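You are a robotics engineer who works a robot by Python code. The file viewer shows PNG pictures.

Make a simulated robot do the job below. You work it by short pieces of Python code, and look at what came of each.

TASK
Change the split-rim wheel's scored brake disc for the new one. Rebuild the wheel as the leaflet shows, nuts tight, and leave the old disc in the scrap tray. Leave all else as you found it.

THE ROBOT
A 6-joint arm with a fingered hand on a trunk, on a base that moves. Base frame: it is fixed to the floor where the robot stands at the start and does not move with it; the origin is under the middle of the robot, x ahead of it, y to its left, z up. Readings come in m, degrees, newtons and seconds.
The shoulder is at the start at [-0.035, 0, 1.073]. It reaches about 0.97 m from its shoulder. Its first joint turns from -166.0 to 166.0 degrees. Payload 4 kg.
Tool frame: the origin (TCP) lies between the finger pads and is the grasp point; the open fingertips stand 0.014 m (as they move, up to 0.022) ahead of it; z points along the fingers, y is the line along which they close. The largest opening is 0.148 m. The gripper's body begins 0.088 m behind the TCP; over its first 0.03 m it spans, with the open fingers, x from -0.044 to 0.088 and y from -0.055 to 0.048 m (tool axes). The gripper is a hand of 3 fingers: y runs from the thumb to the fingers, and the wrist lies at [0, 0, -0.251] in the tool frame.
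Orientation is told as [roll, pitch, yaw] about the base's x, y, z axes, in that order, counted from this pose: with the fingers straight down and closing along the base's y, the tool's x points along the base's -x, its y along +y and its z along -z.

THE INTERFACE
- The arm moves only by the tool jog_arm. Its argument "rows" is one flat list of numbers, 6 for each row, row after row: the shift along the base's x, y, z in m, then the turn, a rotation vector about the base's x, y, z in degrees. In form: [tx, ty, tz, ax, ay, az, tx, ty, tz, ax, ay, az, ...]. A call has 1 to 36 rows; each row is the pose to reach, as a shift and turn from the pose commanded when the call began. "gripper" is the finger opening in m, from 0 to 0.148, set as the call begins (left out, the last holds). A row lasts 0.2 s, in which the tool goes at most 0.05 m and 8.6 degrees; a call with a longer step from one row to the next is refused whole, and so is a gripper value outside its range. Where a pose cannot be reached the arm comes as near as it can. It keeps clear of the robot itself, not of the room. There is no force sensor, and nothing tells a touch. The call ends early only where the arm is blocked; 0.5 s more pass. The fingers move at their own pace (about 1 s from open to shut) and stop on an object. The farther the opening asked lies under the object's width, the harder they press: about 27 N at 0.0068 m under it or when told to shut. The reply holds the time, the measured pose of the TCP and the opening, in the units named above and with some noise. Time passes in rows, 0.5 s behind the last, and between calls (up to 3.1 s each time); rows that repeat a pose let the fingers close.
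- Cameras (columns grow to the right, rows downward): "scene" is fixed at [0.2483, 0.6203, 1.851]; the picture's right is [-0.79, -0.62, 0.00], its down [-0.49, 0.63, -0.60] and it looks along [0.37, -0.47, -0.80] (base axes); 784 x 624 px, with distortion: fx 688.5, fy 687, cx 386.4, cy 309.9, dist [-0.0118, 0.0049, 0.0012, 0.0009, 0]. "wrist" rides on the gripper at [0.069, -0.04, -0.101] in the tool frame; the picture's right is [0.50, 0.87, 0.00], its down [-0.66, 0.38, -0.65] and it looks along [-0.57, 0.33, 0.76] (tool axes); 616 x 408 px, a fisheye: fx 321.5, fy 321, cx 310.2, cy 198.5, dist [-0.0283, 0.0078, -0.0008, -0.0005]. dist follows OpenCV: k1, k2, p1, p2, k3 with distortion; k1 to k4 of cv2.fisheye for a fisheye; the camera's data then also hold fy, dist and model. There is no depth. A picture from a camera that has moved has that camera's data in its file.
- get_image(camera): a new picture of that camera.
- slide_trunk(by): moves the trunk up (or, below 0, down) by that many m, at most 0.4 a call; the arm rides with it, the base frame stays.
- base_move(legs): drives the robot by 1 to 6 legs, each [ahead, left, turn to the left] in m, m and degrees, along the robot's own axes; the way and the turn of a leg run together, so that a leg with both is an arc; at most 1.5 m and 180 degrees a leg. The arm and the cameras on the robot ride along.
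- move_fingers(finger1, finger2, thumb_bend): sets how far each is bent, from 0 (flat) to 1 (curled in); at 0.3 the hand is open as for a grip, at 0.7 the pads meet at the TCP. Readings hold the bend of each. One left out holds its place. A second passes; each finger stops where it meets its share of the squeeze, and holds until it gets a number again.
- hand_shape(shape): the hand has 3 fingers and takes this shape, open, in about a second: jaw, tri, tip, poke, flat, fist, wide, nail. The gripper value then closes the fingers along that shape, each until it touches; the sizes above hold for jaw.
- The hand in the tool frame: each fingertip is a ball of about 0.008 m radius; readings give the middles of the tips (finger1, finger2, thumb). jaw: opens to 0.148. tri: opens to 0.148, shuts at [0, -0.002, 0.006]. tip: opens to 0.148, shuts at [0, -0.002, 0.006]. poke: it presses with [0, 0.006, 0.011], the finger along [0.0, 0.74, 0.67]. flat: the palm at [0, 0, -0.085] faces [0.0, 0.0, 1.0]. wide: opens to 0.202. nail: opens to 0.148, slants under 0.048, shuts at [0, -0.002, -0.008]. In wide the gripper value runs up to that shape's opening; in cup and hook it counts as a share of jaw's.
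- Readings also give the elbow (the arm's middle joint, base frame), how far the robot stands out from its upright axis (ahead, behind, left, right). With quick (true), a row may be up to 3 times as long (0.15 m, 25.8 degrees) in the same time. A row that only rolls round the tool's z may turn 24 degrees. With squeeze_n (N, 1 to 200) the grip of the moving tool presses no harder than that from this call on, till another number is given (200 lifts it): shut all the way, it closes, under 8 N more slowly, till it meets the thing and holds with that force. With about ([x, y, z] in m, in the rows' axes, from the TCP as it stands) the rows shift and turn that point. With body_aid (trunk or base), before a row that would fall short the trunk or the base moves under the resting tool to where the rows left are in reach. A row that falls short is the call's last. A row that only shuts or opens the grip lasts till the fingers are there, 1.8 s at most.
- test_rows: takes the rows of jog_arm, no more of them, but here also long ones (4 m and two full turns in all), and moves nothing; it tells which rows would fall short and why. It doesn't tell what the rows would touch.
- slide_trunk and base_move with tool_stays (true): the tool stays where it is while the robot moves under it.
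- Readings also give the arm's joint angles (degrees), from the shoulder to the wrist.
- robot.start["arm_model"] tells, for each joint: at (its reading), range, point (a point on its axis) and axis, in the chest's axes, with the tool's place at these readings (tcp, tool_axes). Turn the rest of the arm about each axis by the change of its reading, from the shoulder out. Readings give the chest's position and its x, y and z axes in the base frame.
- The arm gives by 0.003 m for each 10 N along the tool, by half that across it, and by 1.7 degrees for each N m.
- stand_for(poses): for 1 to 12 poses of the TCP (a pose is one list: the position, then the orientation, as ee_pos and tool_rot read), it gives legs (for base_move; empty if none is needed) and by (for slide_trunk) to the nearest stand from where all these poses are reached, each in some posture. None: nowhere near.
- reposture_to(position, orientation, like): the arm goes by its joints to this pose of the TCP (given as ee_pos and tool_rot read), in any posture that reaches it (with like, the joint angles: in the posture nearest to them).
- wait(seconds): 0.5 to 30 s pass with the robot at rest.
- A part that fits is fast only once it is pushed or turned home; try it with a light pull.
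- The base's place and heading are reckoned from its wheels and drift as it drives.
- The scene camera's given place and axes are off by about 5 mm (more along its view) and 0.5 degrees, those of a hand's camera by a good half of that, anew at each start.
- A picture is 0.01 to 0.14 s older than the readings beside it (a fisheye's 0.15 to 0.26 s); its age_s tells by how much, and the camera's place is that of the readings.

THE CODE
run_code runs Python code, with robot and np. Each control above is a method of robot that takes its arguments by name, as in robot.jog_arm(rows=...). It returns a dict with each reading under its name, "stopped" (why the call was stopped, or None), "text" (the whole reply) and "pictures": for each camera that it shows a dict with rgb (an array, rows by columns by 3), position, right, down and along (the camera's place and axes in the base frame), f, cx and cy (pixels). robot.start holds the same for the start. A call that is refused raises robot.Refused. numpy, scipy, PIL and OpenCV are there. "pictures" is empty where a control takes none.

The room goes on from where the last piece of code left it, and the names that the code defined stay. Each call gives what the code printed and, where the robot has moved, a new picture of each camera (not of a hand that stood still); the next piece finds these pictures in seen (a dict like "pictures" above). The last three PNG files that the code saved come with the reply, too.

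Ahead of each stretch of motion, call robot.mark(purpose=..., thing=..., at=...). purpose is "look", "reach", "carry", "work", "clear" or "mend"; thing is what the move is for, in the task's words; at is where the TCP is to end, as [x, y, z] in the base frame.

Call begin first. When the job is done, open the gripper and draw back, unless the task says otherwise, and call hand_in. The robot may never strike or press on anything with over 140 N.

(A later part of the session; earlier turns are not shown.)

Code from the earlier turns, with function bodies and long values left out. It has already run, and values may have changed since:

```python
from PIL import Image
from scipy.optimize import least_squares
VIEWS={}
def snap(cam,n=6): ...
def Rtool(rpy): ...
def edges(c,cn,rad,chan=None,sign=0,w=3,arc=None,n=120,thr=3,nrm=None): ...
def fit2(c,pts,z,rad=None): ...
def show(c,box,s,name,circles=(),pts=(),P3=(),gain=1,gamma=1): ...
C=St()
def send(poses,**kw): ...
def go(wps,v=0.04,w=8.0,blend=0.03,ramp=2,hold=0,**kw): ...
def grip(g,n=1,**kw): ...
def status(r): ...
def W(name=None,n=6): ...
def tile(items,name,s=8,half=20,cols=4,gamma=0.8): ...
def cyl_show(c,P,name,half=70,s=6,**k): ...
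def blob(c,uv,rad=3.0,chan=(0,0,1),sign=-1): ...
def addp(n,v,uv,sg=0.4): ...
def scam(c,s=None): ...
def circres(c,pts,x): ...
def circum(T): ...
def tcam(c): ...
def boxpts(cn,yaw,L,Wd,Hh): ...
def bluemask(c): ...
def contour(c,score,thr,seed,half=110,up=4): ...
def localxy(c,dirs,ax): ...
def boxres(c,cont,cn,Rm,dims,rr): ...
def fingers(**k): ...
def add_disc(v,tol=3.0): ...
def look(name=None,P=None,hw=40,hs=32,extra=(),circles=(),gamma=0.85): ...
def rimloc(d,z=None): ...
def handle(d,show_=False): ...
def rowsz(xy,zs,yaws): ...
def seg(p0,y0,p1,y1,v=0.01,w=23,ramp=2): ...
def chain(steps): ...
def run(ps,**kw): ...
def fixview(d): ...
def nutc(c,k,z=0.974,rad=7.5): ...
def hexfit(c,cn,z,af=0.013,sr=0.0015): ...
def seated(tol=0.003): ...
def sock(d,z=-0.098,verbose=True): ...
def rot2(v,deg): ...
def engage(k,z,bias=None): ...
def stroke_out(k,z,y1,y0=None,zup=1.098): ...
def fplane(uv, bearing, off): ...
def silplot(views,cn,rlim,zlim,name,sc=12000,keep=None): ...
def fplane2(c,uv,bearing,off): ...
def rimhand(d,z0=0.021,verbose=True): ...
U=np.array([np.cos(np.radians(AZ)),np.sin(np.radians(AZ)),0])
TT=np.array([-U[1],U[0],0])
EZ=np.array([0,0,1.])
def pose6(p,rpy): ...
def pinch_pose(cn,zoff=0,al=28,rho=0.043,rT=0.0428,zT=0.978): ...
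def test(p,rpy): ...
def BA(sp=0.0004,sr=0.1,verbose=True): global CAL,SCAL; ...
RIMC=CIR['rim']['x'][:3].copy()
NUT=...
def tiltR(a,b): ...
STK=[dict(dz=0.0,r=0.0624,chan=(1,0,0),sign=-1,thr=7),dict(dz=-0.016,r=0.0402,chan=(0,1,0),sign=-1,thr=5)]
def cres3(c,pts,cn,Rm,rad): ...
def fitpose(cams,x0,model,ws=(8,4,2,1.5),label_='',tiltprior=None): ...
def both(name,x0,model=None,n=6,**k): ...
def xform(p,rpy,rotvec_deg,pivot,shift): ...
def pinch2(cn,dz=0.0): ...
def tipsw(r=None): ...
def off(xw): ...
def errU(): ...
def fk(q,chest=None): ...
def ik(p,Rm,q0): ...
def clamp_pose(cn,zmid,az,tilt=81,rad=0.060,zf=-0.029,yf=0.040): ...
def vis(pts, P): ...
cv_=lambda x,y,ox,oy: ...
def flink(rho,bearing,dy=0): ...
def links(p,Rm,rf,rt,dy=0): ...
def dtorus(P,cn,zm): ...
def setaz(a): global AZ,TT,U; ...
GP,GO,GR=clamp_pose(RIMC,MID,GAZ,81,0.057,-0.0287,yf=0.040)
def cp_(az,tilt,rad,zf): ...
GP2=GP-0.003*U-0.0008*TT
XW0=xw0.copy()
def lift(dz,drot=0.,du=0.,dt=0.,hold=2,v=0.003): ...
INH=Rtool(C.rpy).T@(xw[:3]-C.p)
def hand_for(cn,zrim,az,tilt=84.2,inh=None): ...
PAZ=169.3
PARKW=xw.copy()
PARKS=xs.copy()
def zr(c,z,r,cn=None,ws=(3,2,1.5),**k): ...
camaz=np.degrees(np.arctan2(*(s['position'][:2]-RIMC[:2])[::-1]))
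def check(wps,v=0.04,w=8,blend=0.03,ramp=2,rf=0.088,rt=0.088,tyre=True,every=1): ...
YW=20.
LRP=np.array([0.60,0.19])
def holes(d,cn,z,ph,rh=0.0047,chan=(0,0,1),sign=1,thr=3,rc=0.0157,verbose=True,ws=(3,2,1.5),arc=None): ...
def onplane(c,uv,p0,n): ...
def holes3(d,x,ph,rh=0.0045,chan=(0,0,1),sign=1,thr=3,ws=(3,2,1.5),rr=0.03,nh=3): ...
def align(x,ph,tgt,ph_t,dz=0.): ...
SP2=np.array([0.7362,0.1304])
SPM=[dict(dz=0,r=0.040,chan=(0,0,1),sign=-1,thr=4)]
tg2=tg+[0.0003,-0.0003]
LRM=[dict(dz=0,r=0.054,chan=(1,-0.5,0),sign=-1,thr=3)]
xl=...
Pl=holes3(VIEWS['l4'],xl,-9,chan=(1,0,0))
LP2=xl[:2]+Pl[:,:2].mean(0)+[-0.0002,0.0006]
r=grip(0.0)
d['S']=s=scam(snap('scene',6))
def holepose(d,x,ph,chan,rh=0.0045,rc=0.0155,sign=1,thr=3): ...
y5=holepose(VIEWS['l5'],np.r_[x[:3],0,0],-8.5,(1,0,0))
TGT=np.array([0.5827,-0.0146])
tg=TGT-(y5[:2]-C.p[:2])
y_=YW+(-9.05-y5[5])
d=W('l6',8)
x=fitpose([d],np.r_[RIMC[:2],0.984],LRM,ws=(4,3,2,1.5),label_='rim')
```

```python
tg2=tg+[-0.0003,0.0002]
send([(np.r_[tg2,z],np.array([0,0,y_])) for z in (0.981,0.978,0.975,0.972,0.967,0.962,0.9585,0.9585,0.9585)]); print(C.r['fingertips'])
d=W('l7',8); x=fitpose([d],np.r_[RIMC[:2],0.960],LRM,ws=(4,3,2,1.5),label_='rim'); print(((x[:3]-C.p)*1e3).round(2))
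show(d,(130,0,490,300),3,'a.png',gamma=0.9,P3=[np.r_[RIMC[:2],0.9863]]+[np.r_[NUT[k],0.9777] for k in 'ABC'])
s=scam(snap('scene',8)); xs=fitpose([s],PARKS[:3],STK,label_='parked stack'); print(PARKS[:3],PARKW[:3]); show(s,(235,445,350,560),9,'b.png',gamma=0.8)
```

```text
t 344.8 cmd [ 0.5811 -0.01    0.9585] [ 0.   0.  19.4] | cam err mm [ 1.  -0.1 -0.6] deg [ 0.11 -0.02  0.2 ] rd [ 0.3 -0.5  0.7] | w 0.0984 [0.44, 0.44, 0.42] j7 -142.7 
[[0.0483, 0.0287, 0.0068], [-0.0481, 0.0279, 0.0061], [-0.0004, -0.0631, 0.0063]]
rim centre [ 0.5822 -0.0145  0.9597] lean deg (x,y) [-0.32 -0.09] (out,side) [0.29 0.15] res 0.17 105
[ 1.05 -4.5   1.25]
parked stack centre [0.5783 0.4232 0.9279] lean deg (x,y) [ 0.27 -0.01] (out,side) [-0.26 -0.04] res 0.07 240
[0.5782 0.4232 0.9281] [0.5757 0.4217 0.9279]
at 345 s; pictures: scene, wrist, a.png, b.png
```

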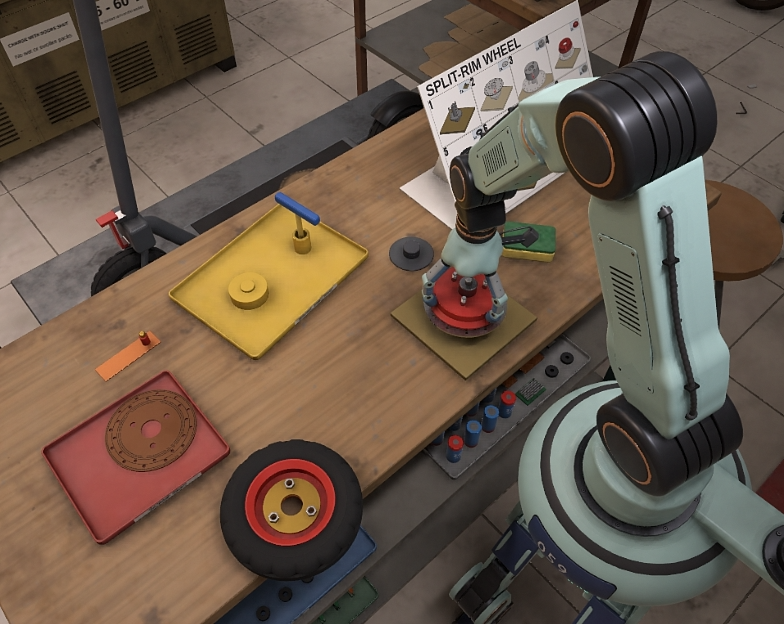

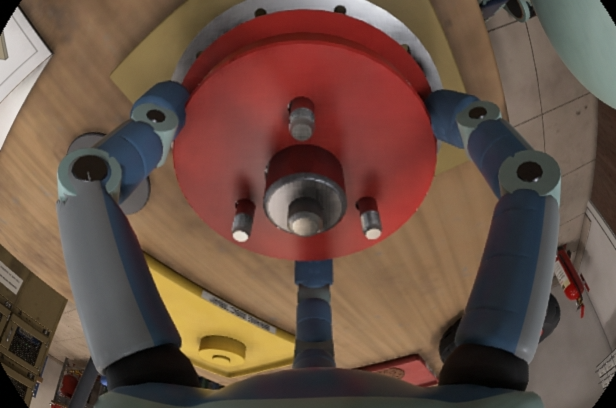

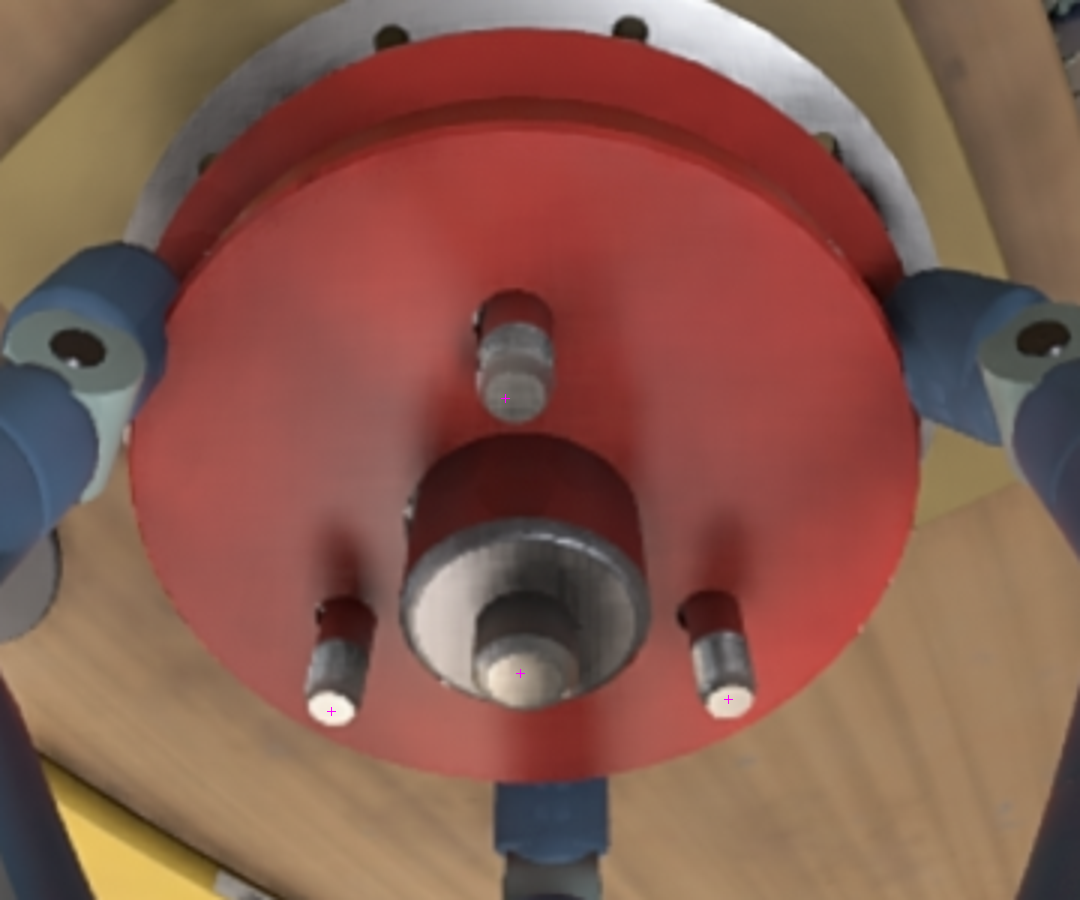

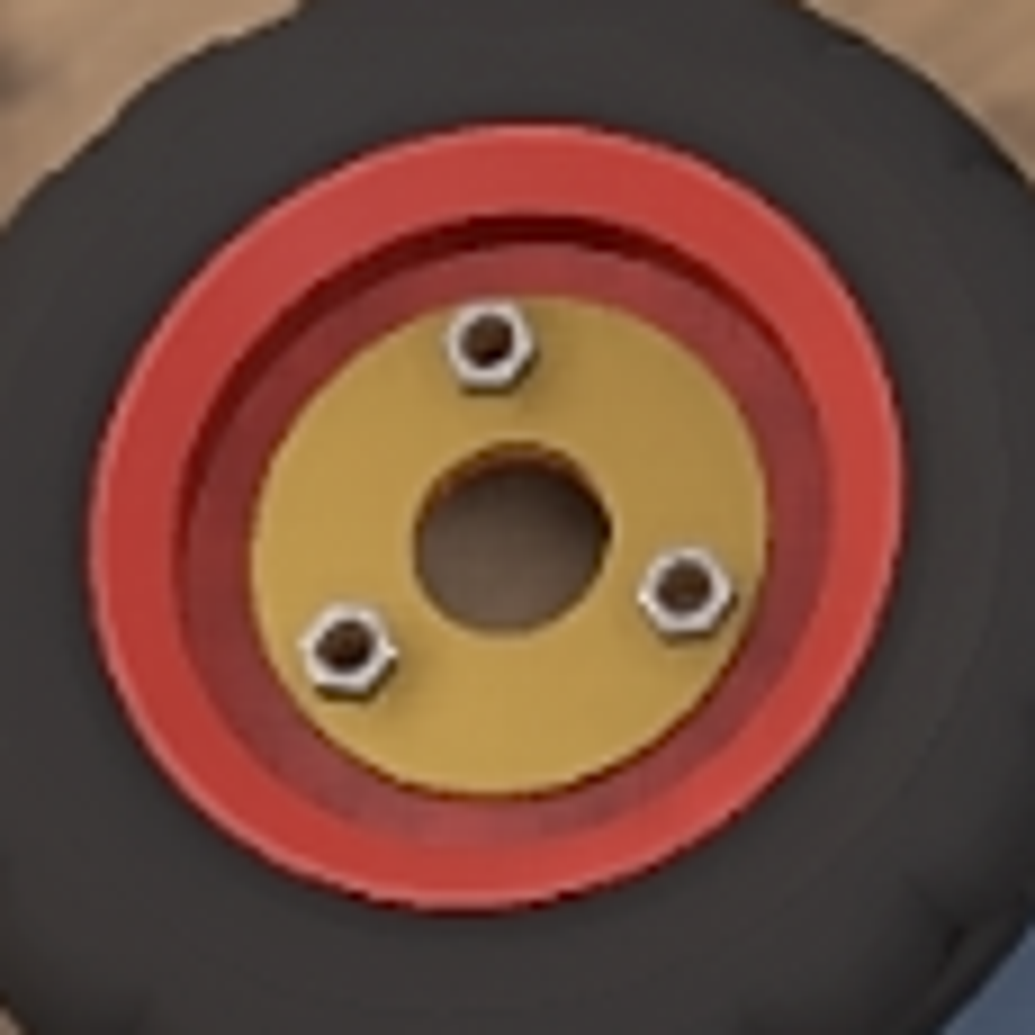

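```python
def nuts_scene(s,xs,ph):
    out=[]
    for k in range(3):
        a=np.radians(ph+120*k); h=np.r_[xs[:2]+0.03*np.array([np.cos(a),np.sin(a)]),xs[2]-0.0095]
        for it in range(3):
            pts=edges(s,h,0.0036,w=1.5,chan=(0,0.5,0.5),sign=1,n=32,thr=5); q,md,n=fit2(s,pts,h[2]); h[:2]=q[:2]
        out.append(h[:2]-xs[:2])
    out=np.array(out); an=(np.degrees(np.arctan2(out[:,1],out[:,0]))-120*np.arange(3)-ph+180)%360-180+ph
    print('nuts phase',an.round(2),an.mean().round(2),'r',(np.linalg.norm(out,axis=1)*1e3).round(2),'mean',(out.mean(0)*1e3).round(2)); return out,an
for k in ('k0','k1','k2'):
    S_=VIEWS[k]['S']; x_=fitpose([S_],np.r_[0.578,0.423,0.952 if k=='k0' else 0.928],STK,label_=k); nuts_scene(S_,x_,78.3)
nuts_scene(s,xs,78.3)
robot.mark(purpose='clear',thing='lower rim',at=[float(RIMC[0]),float(RIMC[1]),1.02])
r=fingers(finger1=0.25,finger2=0.25,thumb_bend=0.28)
setaz(PAZ)
G2=np.r_[PARKW[:2]+rot2(GP2[:2]-XW0[:2],PAZ-82),PARKW[2]-(XW0[2]-GP2[2])]; G2O=np.array([-81,0,PAZ-90]); print(G2)
robot.mark(purpose='reach',thing='tyre with upper rim, ring and nuts',at=list(map(float,G2)))
wps=[(*C.p[:2],1.03,YW+2,0,0),(0.52,0.25,1.07,52,-30,0),(0.466,0.435,1.0,75,-66,0),pose6(G2+0.056*U+[0,0,0.002],G2O),pose6(G2+0.016*U,G2O)]
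ps=check(wps,v=0.04,w=8,blend=0.025,rf=0.088,rt=0.078)
```

```text
k0 centre [0.5797 0.4228 0.9514] lean deg (x,y) [ 0.59 -0.01] (out,side) [-0.58 -0.1 ] res 0.07 227
nuts phase [79.11 77.89 77.57] 78.19 r [30.11 30.68 29.9 ] mean [-0.48 -0.01]
k1 centre [0.5779 0.423  0.9284] lean deg (x,y) [ 0.17 -0.26] (out,side) [-0.22  0.22] res 0.08 226
nuts phase [78.8  77.84 78.02] 78.22 r [30.07 30.54 30.01] mean [-0.31  0.02]
k2 centre [0.5774 0.4233 0.9288] lean deg (x,y) [-0.39  0.09] (out,side) [ 0.4  -0.01] res 0.08 228
nuts phase [78.74 77.99 78.19] 78.31 r [30.01 30.57 30.34] mean [-0.2  -0.08]
nuts phase [79.06 78.2  77.79] 78.35 r [29.99 30.58 30.11] mean [-0.35 -0.11]
t 346.1 cmd [ 0.5811 -0.01    0.9585] [ 0.   0.  19.4] | cam err mm [ 0.6  0.3 -1. ] deg [ 0.08 -0.01  0.18] rd [-0.2  0.   0.2] | w 0.1288 [0.3, 0.3, 0.31] j7 -142.7 
[[0.0708, 0.0409, 0.0053], [-0.0709, 0.0415, 0.0047], [-0.0008, -0.0839, 0.0045]]
[0.5225 0.4321 0.913 ]
[ 0.581 -0.01   0.978] [ 0.  0. 20.] [ 105.   18.  126.   12.   39. -142.] 0.0 tyre 269.6 low 0.965
[ 0.581 -0.008  1.017] [-0.  0. 22.] [ 106.   13.  124.   10.   45. -142.] 0.0 tyre 277.3 low 1.004
[0.574 0.022 1.035] [-4.  0. 26.] [ 100.    7.  127.    7.   45. -139.] 0.0 tyre 250.7 low 1.021
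[0.565 0.06  1.041] [-8.  0. 30.] [  93.    2.  132.    2.   42. -132.] 0.0 tyre 214.9 low 1.023
[0.556 0.097 1.047] [-12.   0.  34.] [  84.   -3.  135.   -4.   40. -123.] 0.0 tyre 182.1 low 1.026
[0.547 0.135 1.052] [-17.   0.  39.] [  74.   -7.  138.  -11.   39. -112.] 0.0 tyre 153.4 low 1.028
[0.538 0.172 1.058] [-21.   0.  43.] [ 63. -10. 139. -20.  40. -99.] 0.0 tyre 130.5 low 1.031
[0.529 0.21  1.064] [-25.   0.  47.] [ 52. -11. 140. -28.  42. -87.] 0.0 tyre 115.3 low 1.034
[0.52  0.247 1.067] [-30.   0.  52.] [ 41. -10. 140. -36.  45. -74.] 0.0 tyre 106.3 low 1.034
[0.51  0.283 1.058] [-36.   0.  56.] [ 29.  -7. 140. -46.  49. -59.] 0.0 tyre 90.8 low 1.021
[0.501 0.316 1.045] [-43.   0.  60.] [ 19.  -1. 140. -55.  53. -45.] 0.0 tyre 74.7 low 1.004
[0.491 0.35  1.032] [-49.   0.  64.] [ 10.   6. 139. -61.  57. -34.] 0.0 tyre 58.5 low 0.988
[0.481 0.384 1.019] [-56.   0.  69.] [  3.  13. 137. -66.  62. -26.] 0.0 tyre 45.9 low 0.973
[0.471 0.417 1.006] [-63.   0.  73.] [ -2.  21. 133. -70.  68. -19.] 0.0 tyre 44.3 low 0.958
[0.466 0.437 0.979] [-70.   0.  76.] [ -5.  30. 131. -75.  73. -11.] 0.0 tyre 37.3 low 0.929
[0.467 0.44  0.94 ] [-77.   0.  78.] [ -7.  42. 128. -79.  78.  -2.] 0.0 tyre 29.9 low 0.889
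[0.488 0.439 0.914] [-81.   0.  79.] [ -4.  49. 126. -83.  81.   3.] 0.0 tyre 24.1 low 0.862
[0.507 0.435 0.913] [-81.   0.  79.] [ -1.  49. 126. -86.  81.   3.] 0.0 tyre 14.4 low 0.861
18 every row is in reach
fingertips at the last pose, as now bent (base frame): [[0.492, 0.366, 0.872], [0.518, 0.505, 0.87], [0.524, 0.432, 0.995]]
at 346 s; pictures: scene, wrist
```

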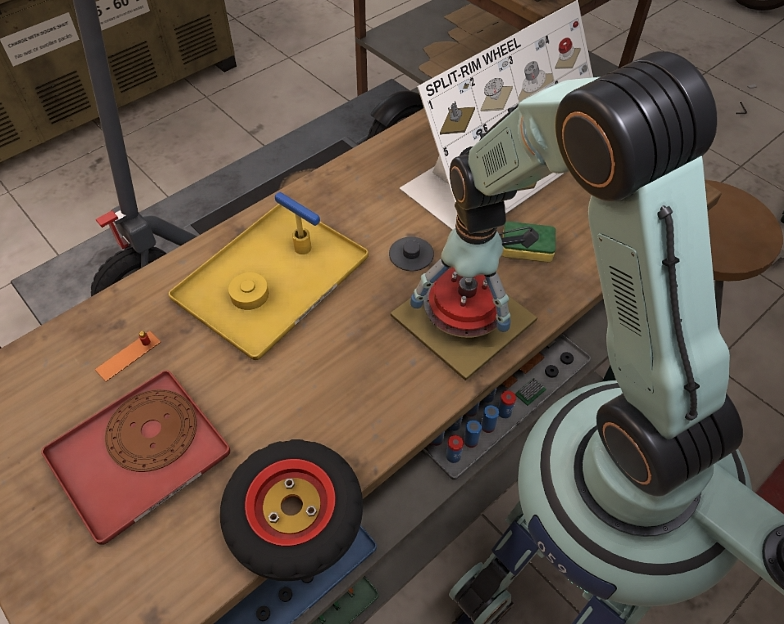

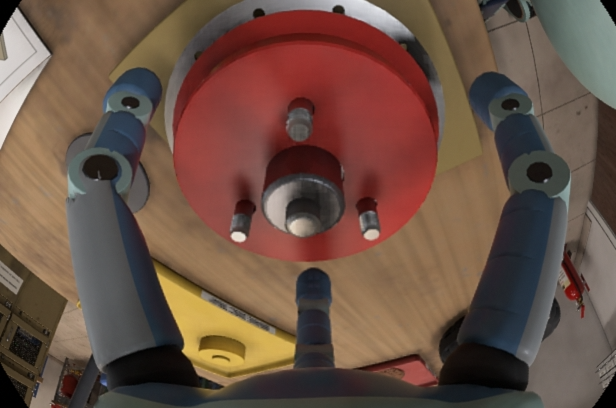

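```python
go(wps,v=0.04,w=8,blend=0.025,hold=0); print(C.r['fingertips'])
assert np.hypot(*C.r['fingertips'][0][:2])>0.080
go([pose6(G2,G2O)],v=0.006,ramp=1,hold=2)
d,xw,xs=both('g0',PARKW[:3],n=8); print(C.r['fingertips'])
print('in hand now',(Rtool(C.rpy).T@(xw[:3]-C.p)*1e3).round(2),'first time',(Rtool(GO).T@(XW0[:3]-GP2)*1e3).round(2))
xw1=fitpose([d],PARKW[:3],STK[:1],label_='rim only'); print((Rtool(C.rpy).T@(xw1[:3]-C.p)*1e3).round(2))
show(d,(0,0,616,408),2.5,'a.png',gamma=0.7)
zr(d['S'],0.959,0.054,chan=(1,0,0),sign=-1,arc=[(camaz-70,camaz+70),(camaz+130,camaz+230)]); show(d['S'],(410,250,520,360),9,'b.png',gamma=0.8)
```

```text
t 350.2 cmd [0.5067 0.4351 0.913 ] [-81.    0.   79.3] | cam err mm [-0.2  0.2 -1.8] deg [0.03 0.15 0.06] rd [-1.1 -1.7 -0.2] | w 0.1342 [0.25, 0.25, 0.3] j7 3.1 
[[0.0754, 0.0437, 0.0025], [-0.0763, 0.0439, 0.0029], [0.0006, -0.0849, 0.0046]]
t 351.2 cmd [0.5225 0.4321 0.913 ] [-81.    0.   79.3] | cam err mm [ 0.5  0.5 -2.3] deg [0.1  0.18 0.1 ] rd [ 0.2 -2.1 -0.3] | w 0.1342 [0.25, 0.25, 0.3] j7 3.1 
wrist centre [0.5763 0.4222 0.9295] lean deg (x,y) [-0.02 -0.17] (out,side) [-0.01  0.17] res 0.11 177
scene centre [0.5783 0.4232 0.928 ] lean deg (x,y) [0.33 0.  ] (out,side) [-0.33 -0.06] res 0.07 226
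[[0.0754, 0.0437, 0.0025], [-0.0763, 0.0439, 0.0029], [0.0006, -0.0849, 0.0046]]
in hand now [ -0.31 -24.83  51.52] first time [  0.33 -23.15  51.25]
rim only centre [0.5765 0.4224 0.9294] lean deg (x,y) [-0.06 -0.21] (out,side) [0.02 0.22] res 0.07 107
[ -0.49 -24.8   51.67]
z 0.9580 r 0.0539 res 0.30 n 79
at 351 s; pictures: scene, wrist, a.png, b.png
```

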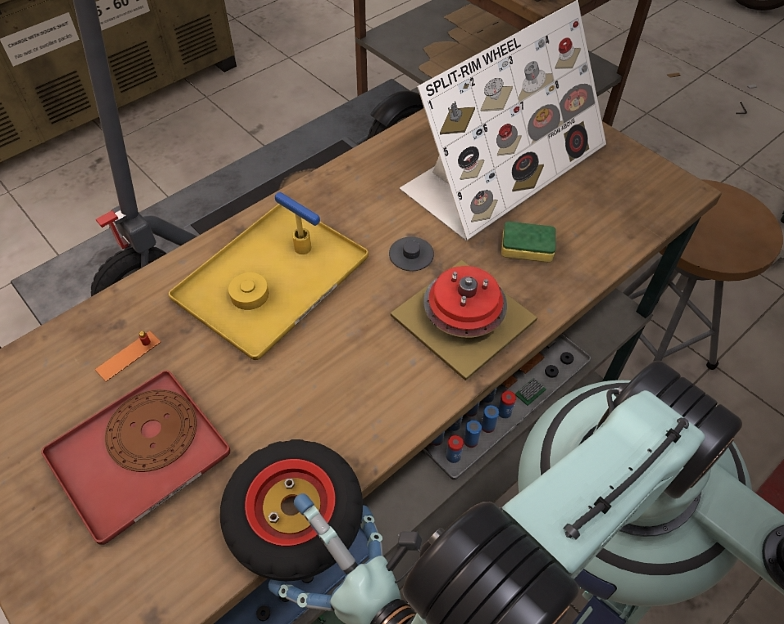

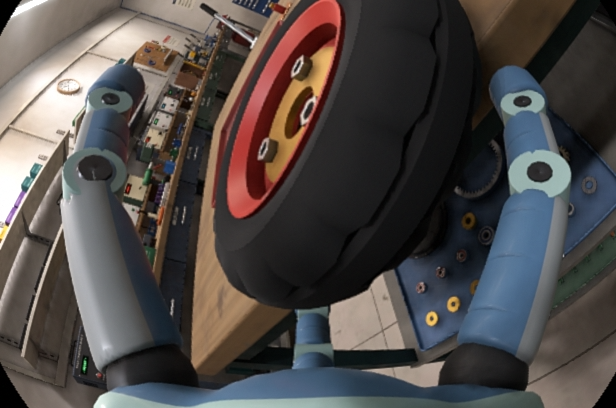

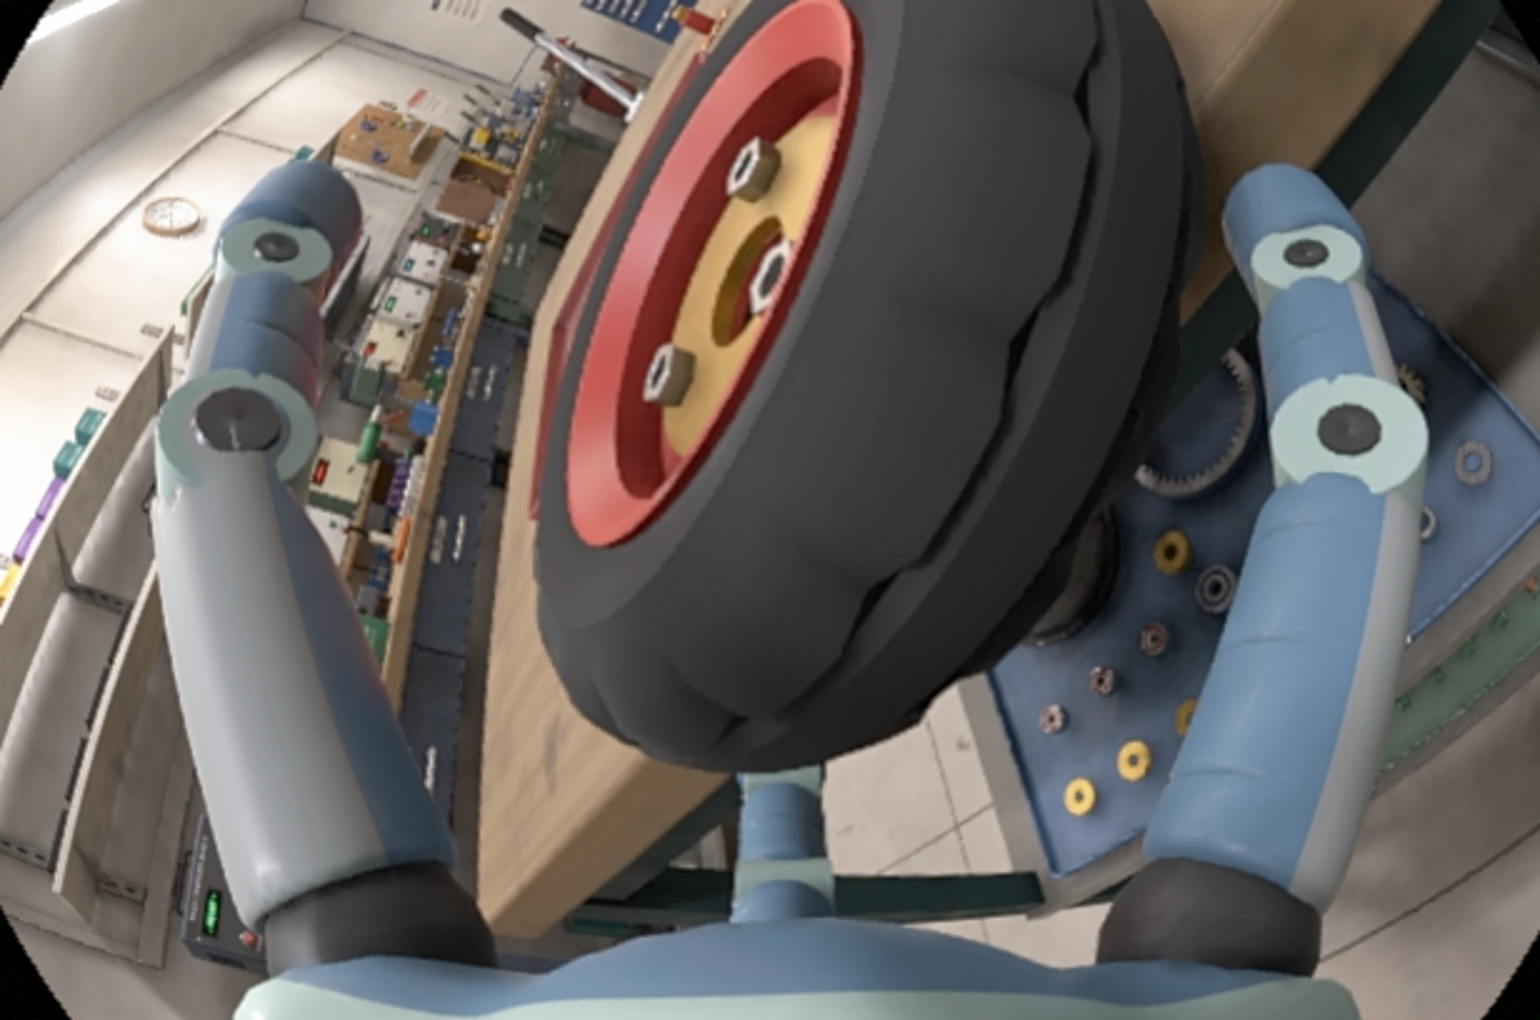

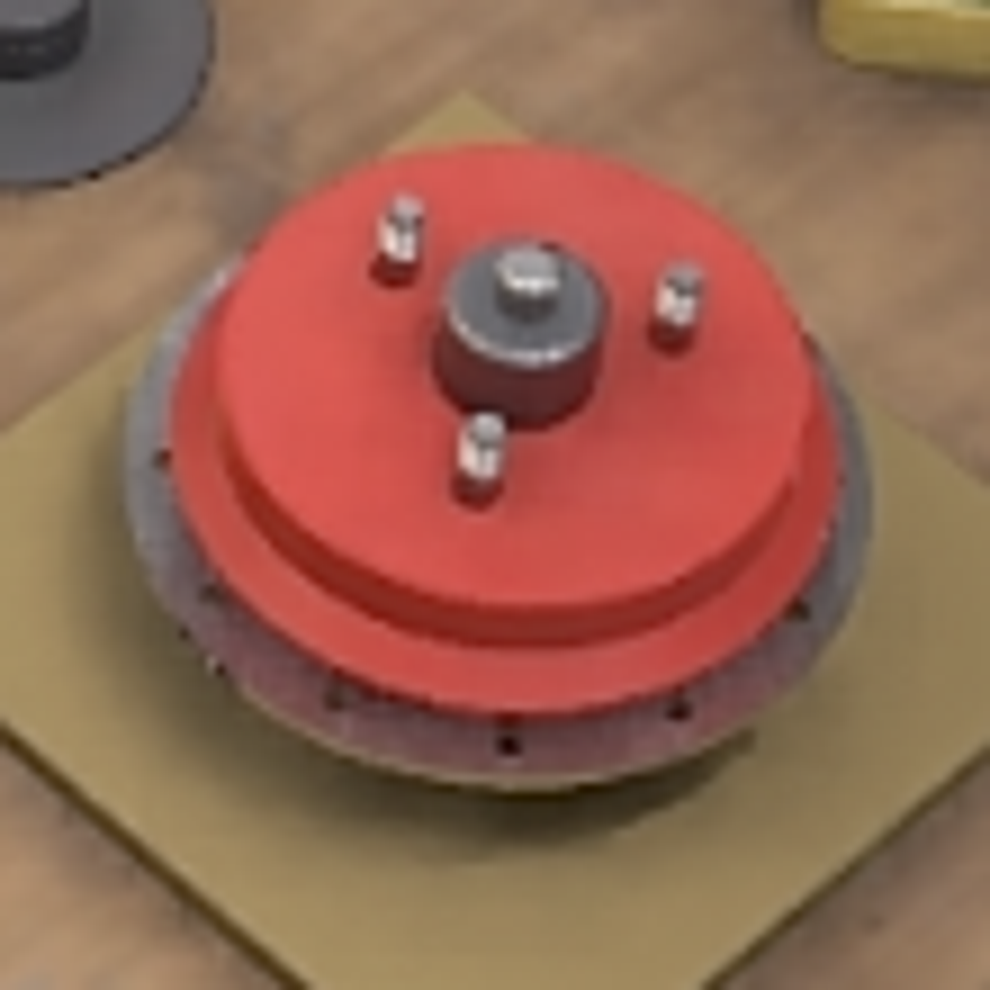

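```python
G3=G2+Rtool(G2O)@np.array([-0.0007,-0.0016,0.0003])
send([(G3,G2O)])
r=fingers(finger1=0.36,finger2=0.36,thumb_bend=0.80)
d,xw,xs=both('g1',PARKW[:3],n=6)
show(d,(0,0,616,408),2.5,'a.png',gamma=0.7)
```

```text
t 351.8 cmd [0.5231 0.4327 0.9146] [-81.    0.   79.3] | cam err mm [ 1.4  0.7 -2.2] deg [0.12 0.24 0.03] rd [ 1.7  0.1 -0.7] | w 0.1342 [0.25, 0.25, 0.3] j7 2.8 
t 353.1 cmd [0.5231 0.4327 0.9146] [-81.    0.   79.3] | cam err mm [ 2.   1.5 -1.9] deg [0.09 0.15 0.09] rd [ 1.5 -1.1 -1. ] | w 0.0634 [0.35, 0.34, 0.7] j7 2.9 
[[0.063, 0.0376, 0.0053], [-0.0641, 0.0381, 0.0051], [0.0008, -0.0098, 0.0059]]
wrist centre [0.5749 0.4221 0.93  ] lean deg (x,y) [-0.02 -0.17] (out,side) [-0.01  0.17] res 0.12 149
scene centre [0.5782 0.4232 0.928 ] lean deg (x,y) [ 0.29 -0.  ] (out,side) [-0.28 -0.05] res 0.07 232
at 353 s; pictures: scene, wrist, a.png
```

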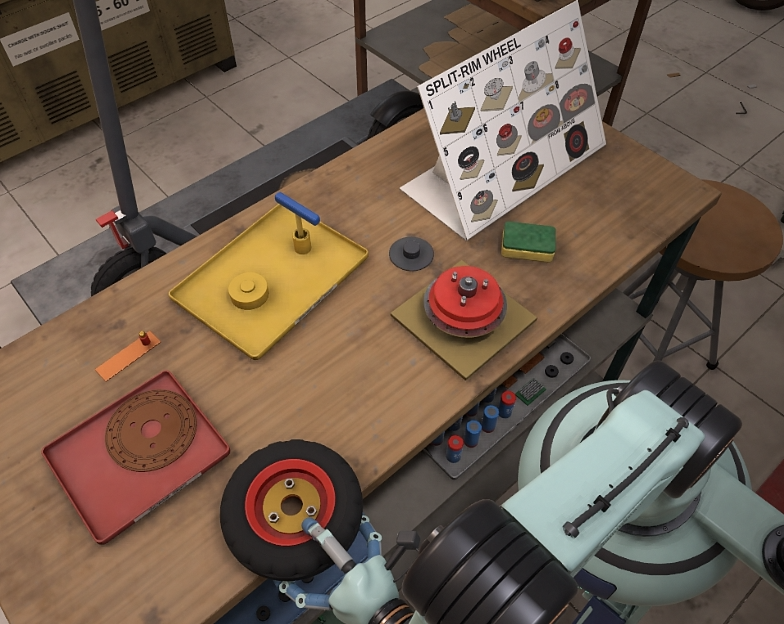

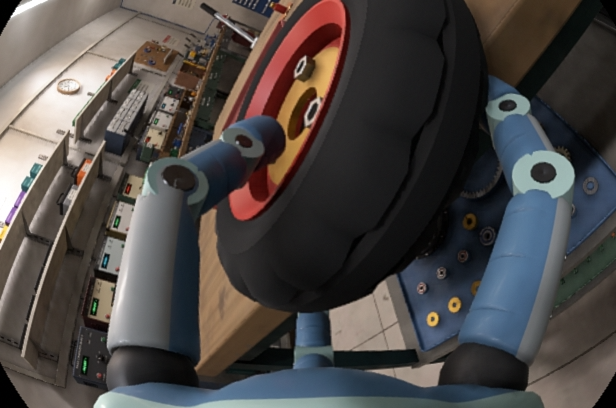

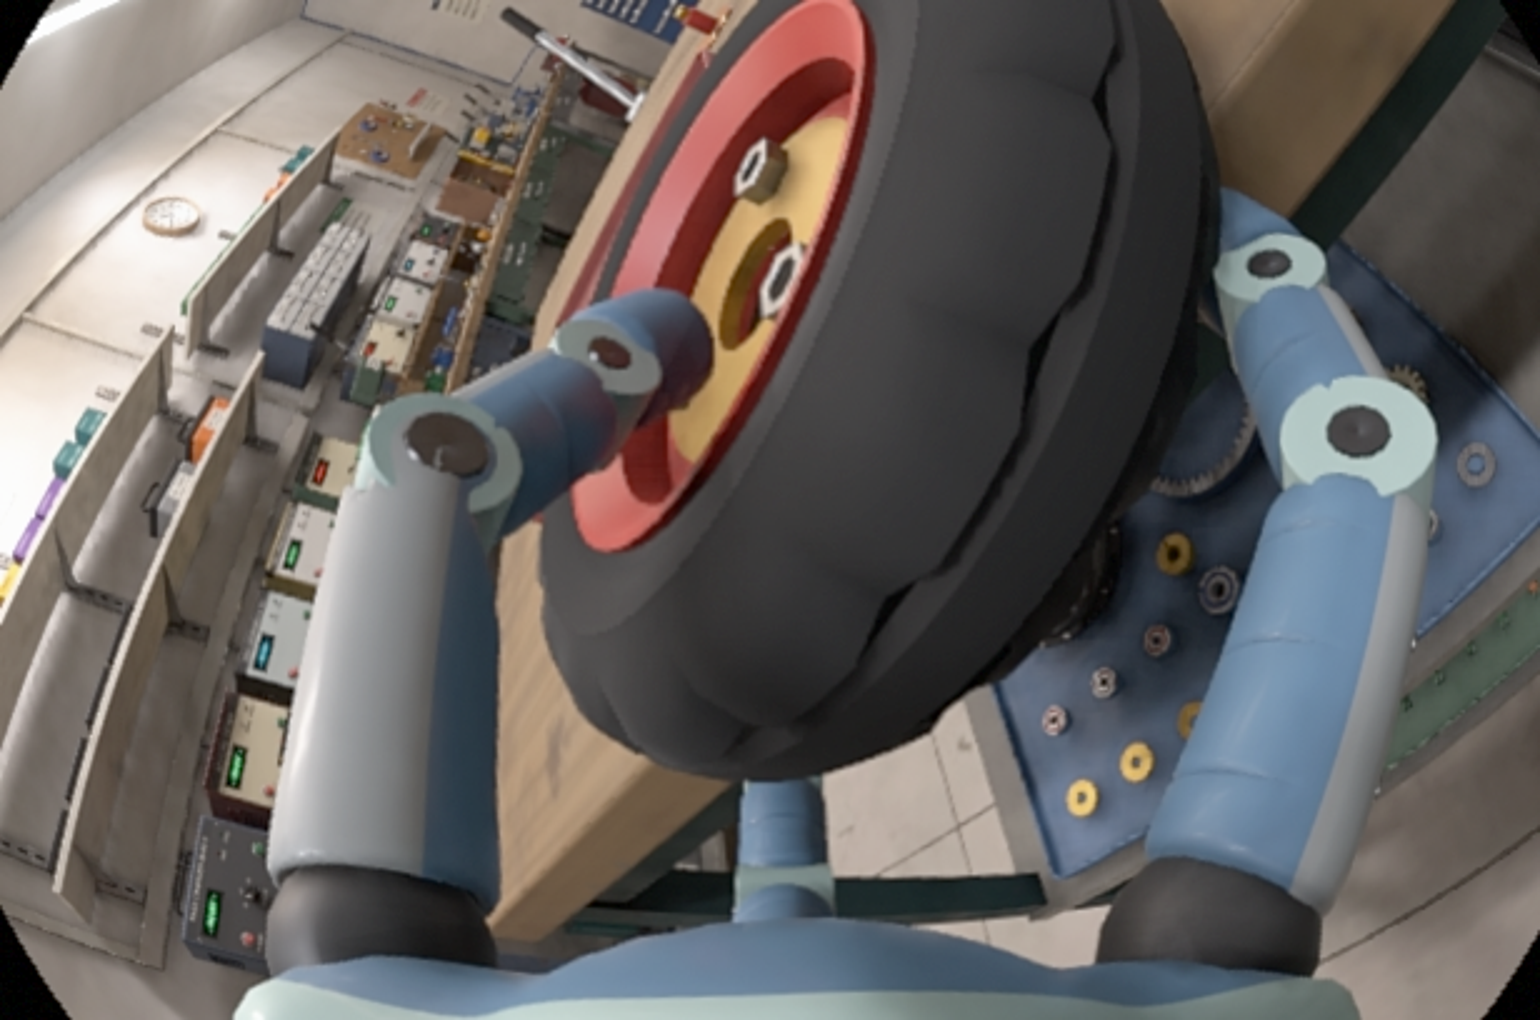

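```python
robot.mark(purpose='carry',thing='tyre with upper rim, ring and nuts',at=list(map(float,GP2)))
ps=[(G3+[0,0,dz],G2O-[dr,0,0]) for dz,dr in ((0,0),(0.002,0.6),(0.0045,1.3),(0.008,2.2),(0.012,3.0),(0.017,3.2),(0.022,3.2),(0.0243,3.2),(0.0243,3.2),(0.0243,3.2))]
send(ps); print(C.r['fingertips'])
d,xw,xs=both('g2',np.r_[PARKW[:2],0.952],n=10)
print('in hand now',(Rtool(C.rpy).T@(xw[:3]-C.p)*1e3).round(2),'ref',(INH*1e3).round(2)); nuts_scene(d['S'],xs,78.3)
A=[(255*(VIEWS[k]['rgb']/255)**0.7).astype(np.uint8) for k in ('k0','g2')]
ov=np.dstack([A[0].mean(2),A[1].mean(2),A[1].mean(2)]).astype(np.uint8)
Image.fromarray(ov[0:320,150:520]).resize((1480,1280),Image.BICUBIC).save('a.png')
```

```text
t 355.3 cmd [0.5231 0.4327 0.9389] [-84.2   0.   79.3] | cam err mm [-0.4  1.7 -0.5] deg [0.21 0.15 0.12] rd [ 0.4 -0.3 -0.5] | w 0.0622 [0.34, 0.33, 0.69] j7 1.8 
[[0.0628, 0.0418, 0.0054], [-0.0629, 0.0426, 0.0048], [0.0005, -0.0037, 0.0008]]
wrist centre [0.5712 0.4238 0.9557] lean deg (x,y) [-4.26  2.44] (out,side) [ 4.64 -1.61] res 0.53 66
scene centre [0.57   0.425  0.9559] lean deg (x,y) [-7.42  1.61] (out,side) [ 7.59 -0.2 ] res 0.07 230
in hand now [ -0.17 -21.66  46.98] ref [  0.53 -18.49  52.4 ]
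nuts phase [76.48 77.81 79.58] 77.96 r [29.96 30.08 32.65] mean [ 1.07 -0.41]
at 355 s; pictures: scene, wrist, a.png
```

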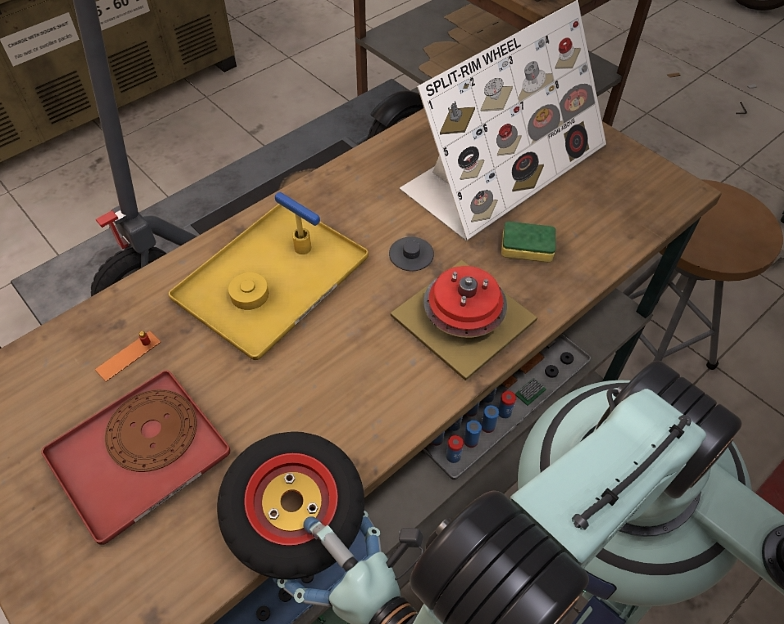

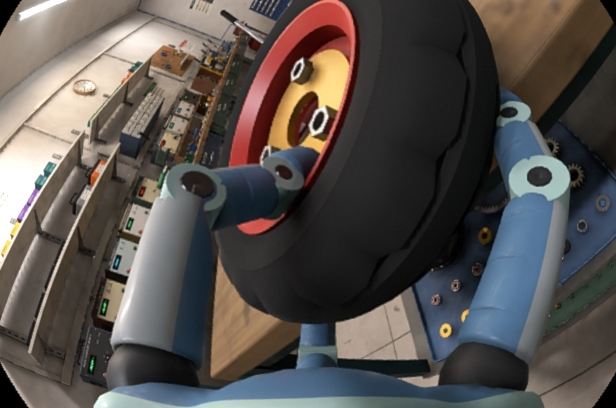

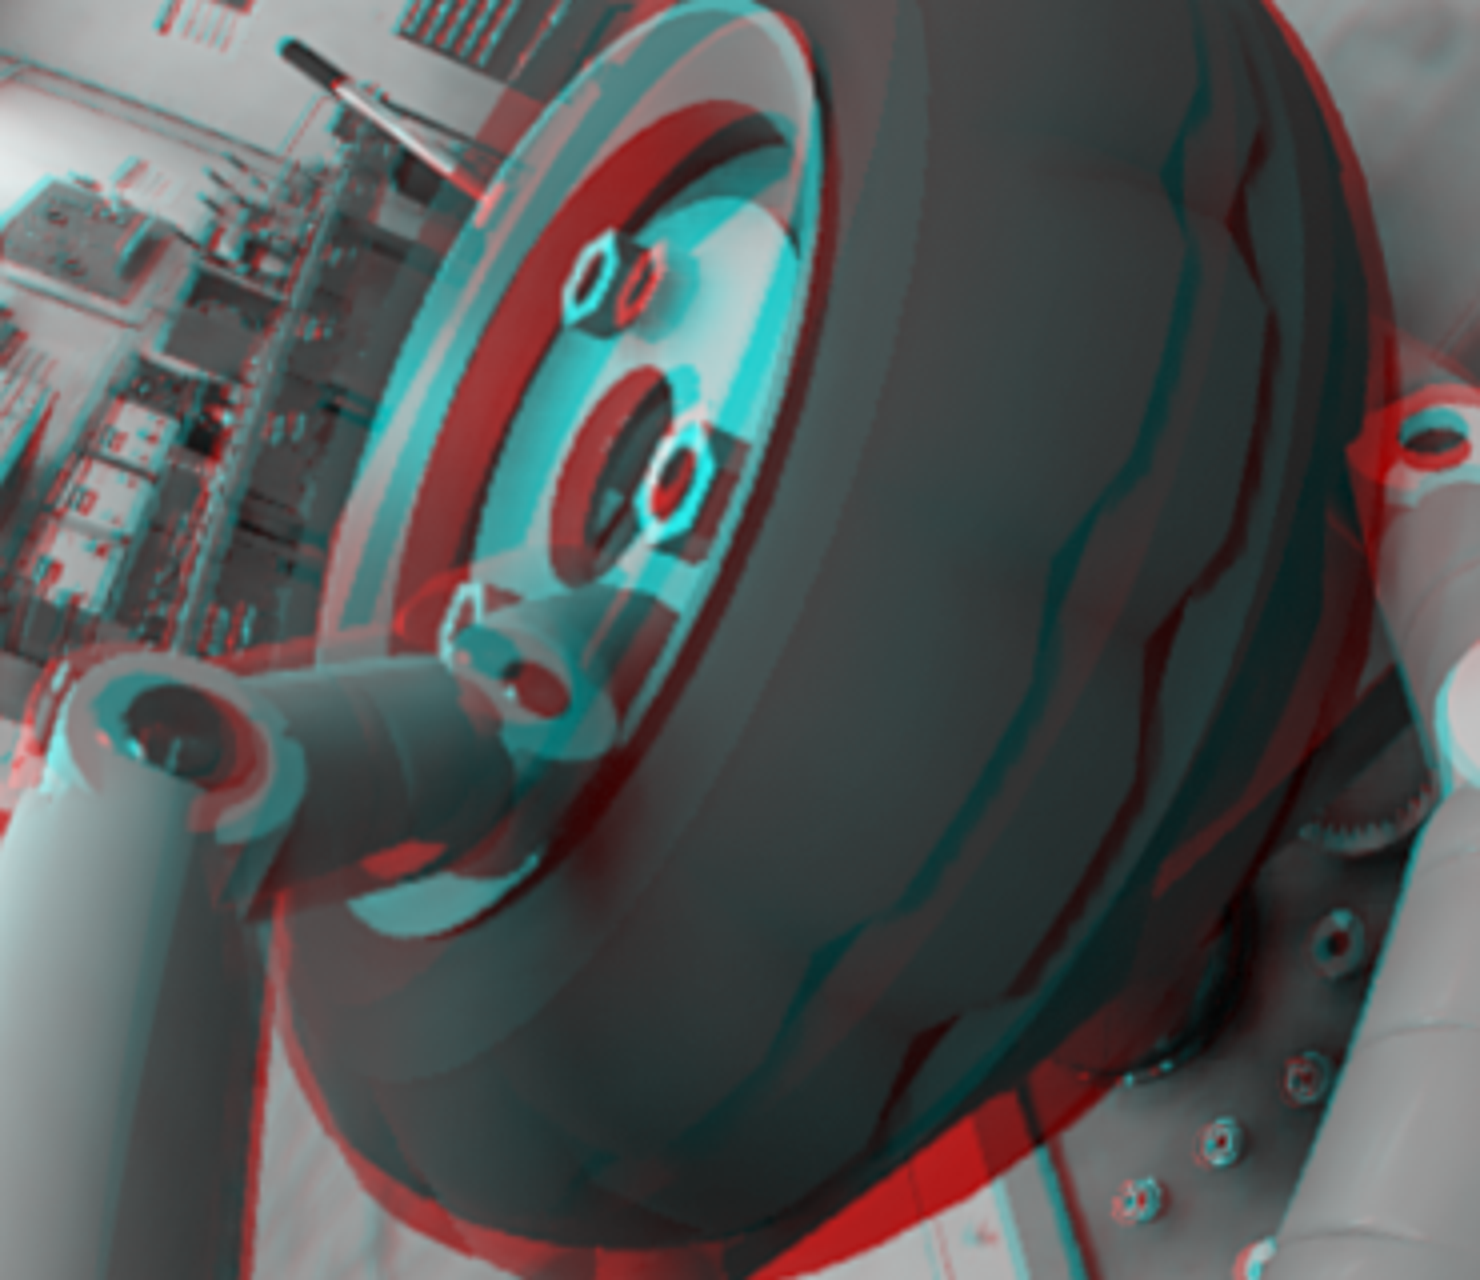

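```python
d=VIEWS['g2']; x0=np.r_[xs[:3]+[-0.0025,-0.0013,0.0005],xs[3:]]; xw=fitpose([d],x0,STK,ws=(6,3,2,1.5),label_='wrist')
n=tiltR(*xw[3:])[:,2]; rv=np.degrees(np.cross(n,EZ)); print(rv)
p1,o1=xform(C.p,C.rpy,(rv@TT)*TT,xw[:3],(0,0,0.012)); print(p1,o1)
go([pose6(p1,o1)],v=0.01,w=2.2,ramp=2,hold=2); print(C.r['fingertips'])
d=W('g3',10); d['S']=scam(snap('scene',10))
xw=fitpose([d],np.r_[xw[:2],xw[2]+0.012],STK,label_='wrist'); xs=fitpose([d['S']],np.r_[xs[:2],xs[2]+0.012],STK,label_='scene')
print('in hand now',(Rtool(C.rpy).T@(xw[:3]-C.p)*1e3).round(2)); nuts_scene(d['S'],xs,78.3)
show(d,(150,0,450,300),4,'a.png',gamma=0.7); show(d['S'],(230,435,350,555),9,'b.png',gamma=0.8)
```

```text
wrist centre [0.5668 0.4237 0.9571] lean deg (x,y) [-7.94  1.13] (out,side) [8.01 0.36] res 0.13 154
[ 1.1301  7.9426 -0.    ]
[0.521  0.4331 0.9573] [-76.1857  -0.      79.3   ]
t 356.9 cmd [0.521  0.4331 0.9573] [-76.2  -0.   79.3] | cam err mm [ 0.7  2.  -0.4] deg [0.27 0.16 0.24] rd [-0.2  0.2 -0.8] | w 0.0622 [0.34, 0.34, 0.69] j7 -3.8 
[[0.0628, 0.0418, 0.0054], [-0.0629, 0.0426, 0.0048], [0.0, -0.0029, 0.0019]]
wrist centre [0.5672 0.4237 0.9685] lean deg (x,y) [ 0.55 -0.55] (out,side) [-0.64  0.44] res 0.13 155
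scene centre [0.5702 0.4255 0.967 ] lean deg (x,y) [ 0.84 -0.28] (out,side) [-0.88  0.12] res 0.07 229
in hand now [  0.62 -22.16  43.04]
nuts phase [79.58 78.34 78.1 ] 78.67 r [30.03 30.68 29.68] mean [-0.54  0.02]
at 357 s; pictures: scene, wrist, a.png, b.png
```

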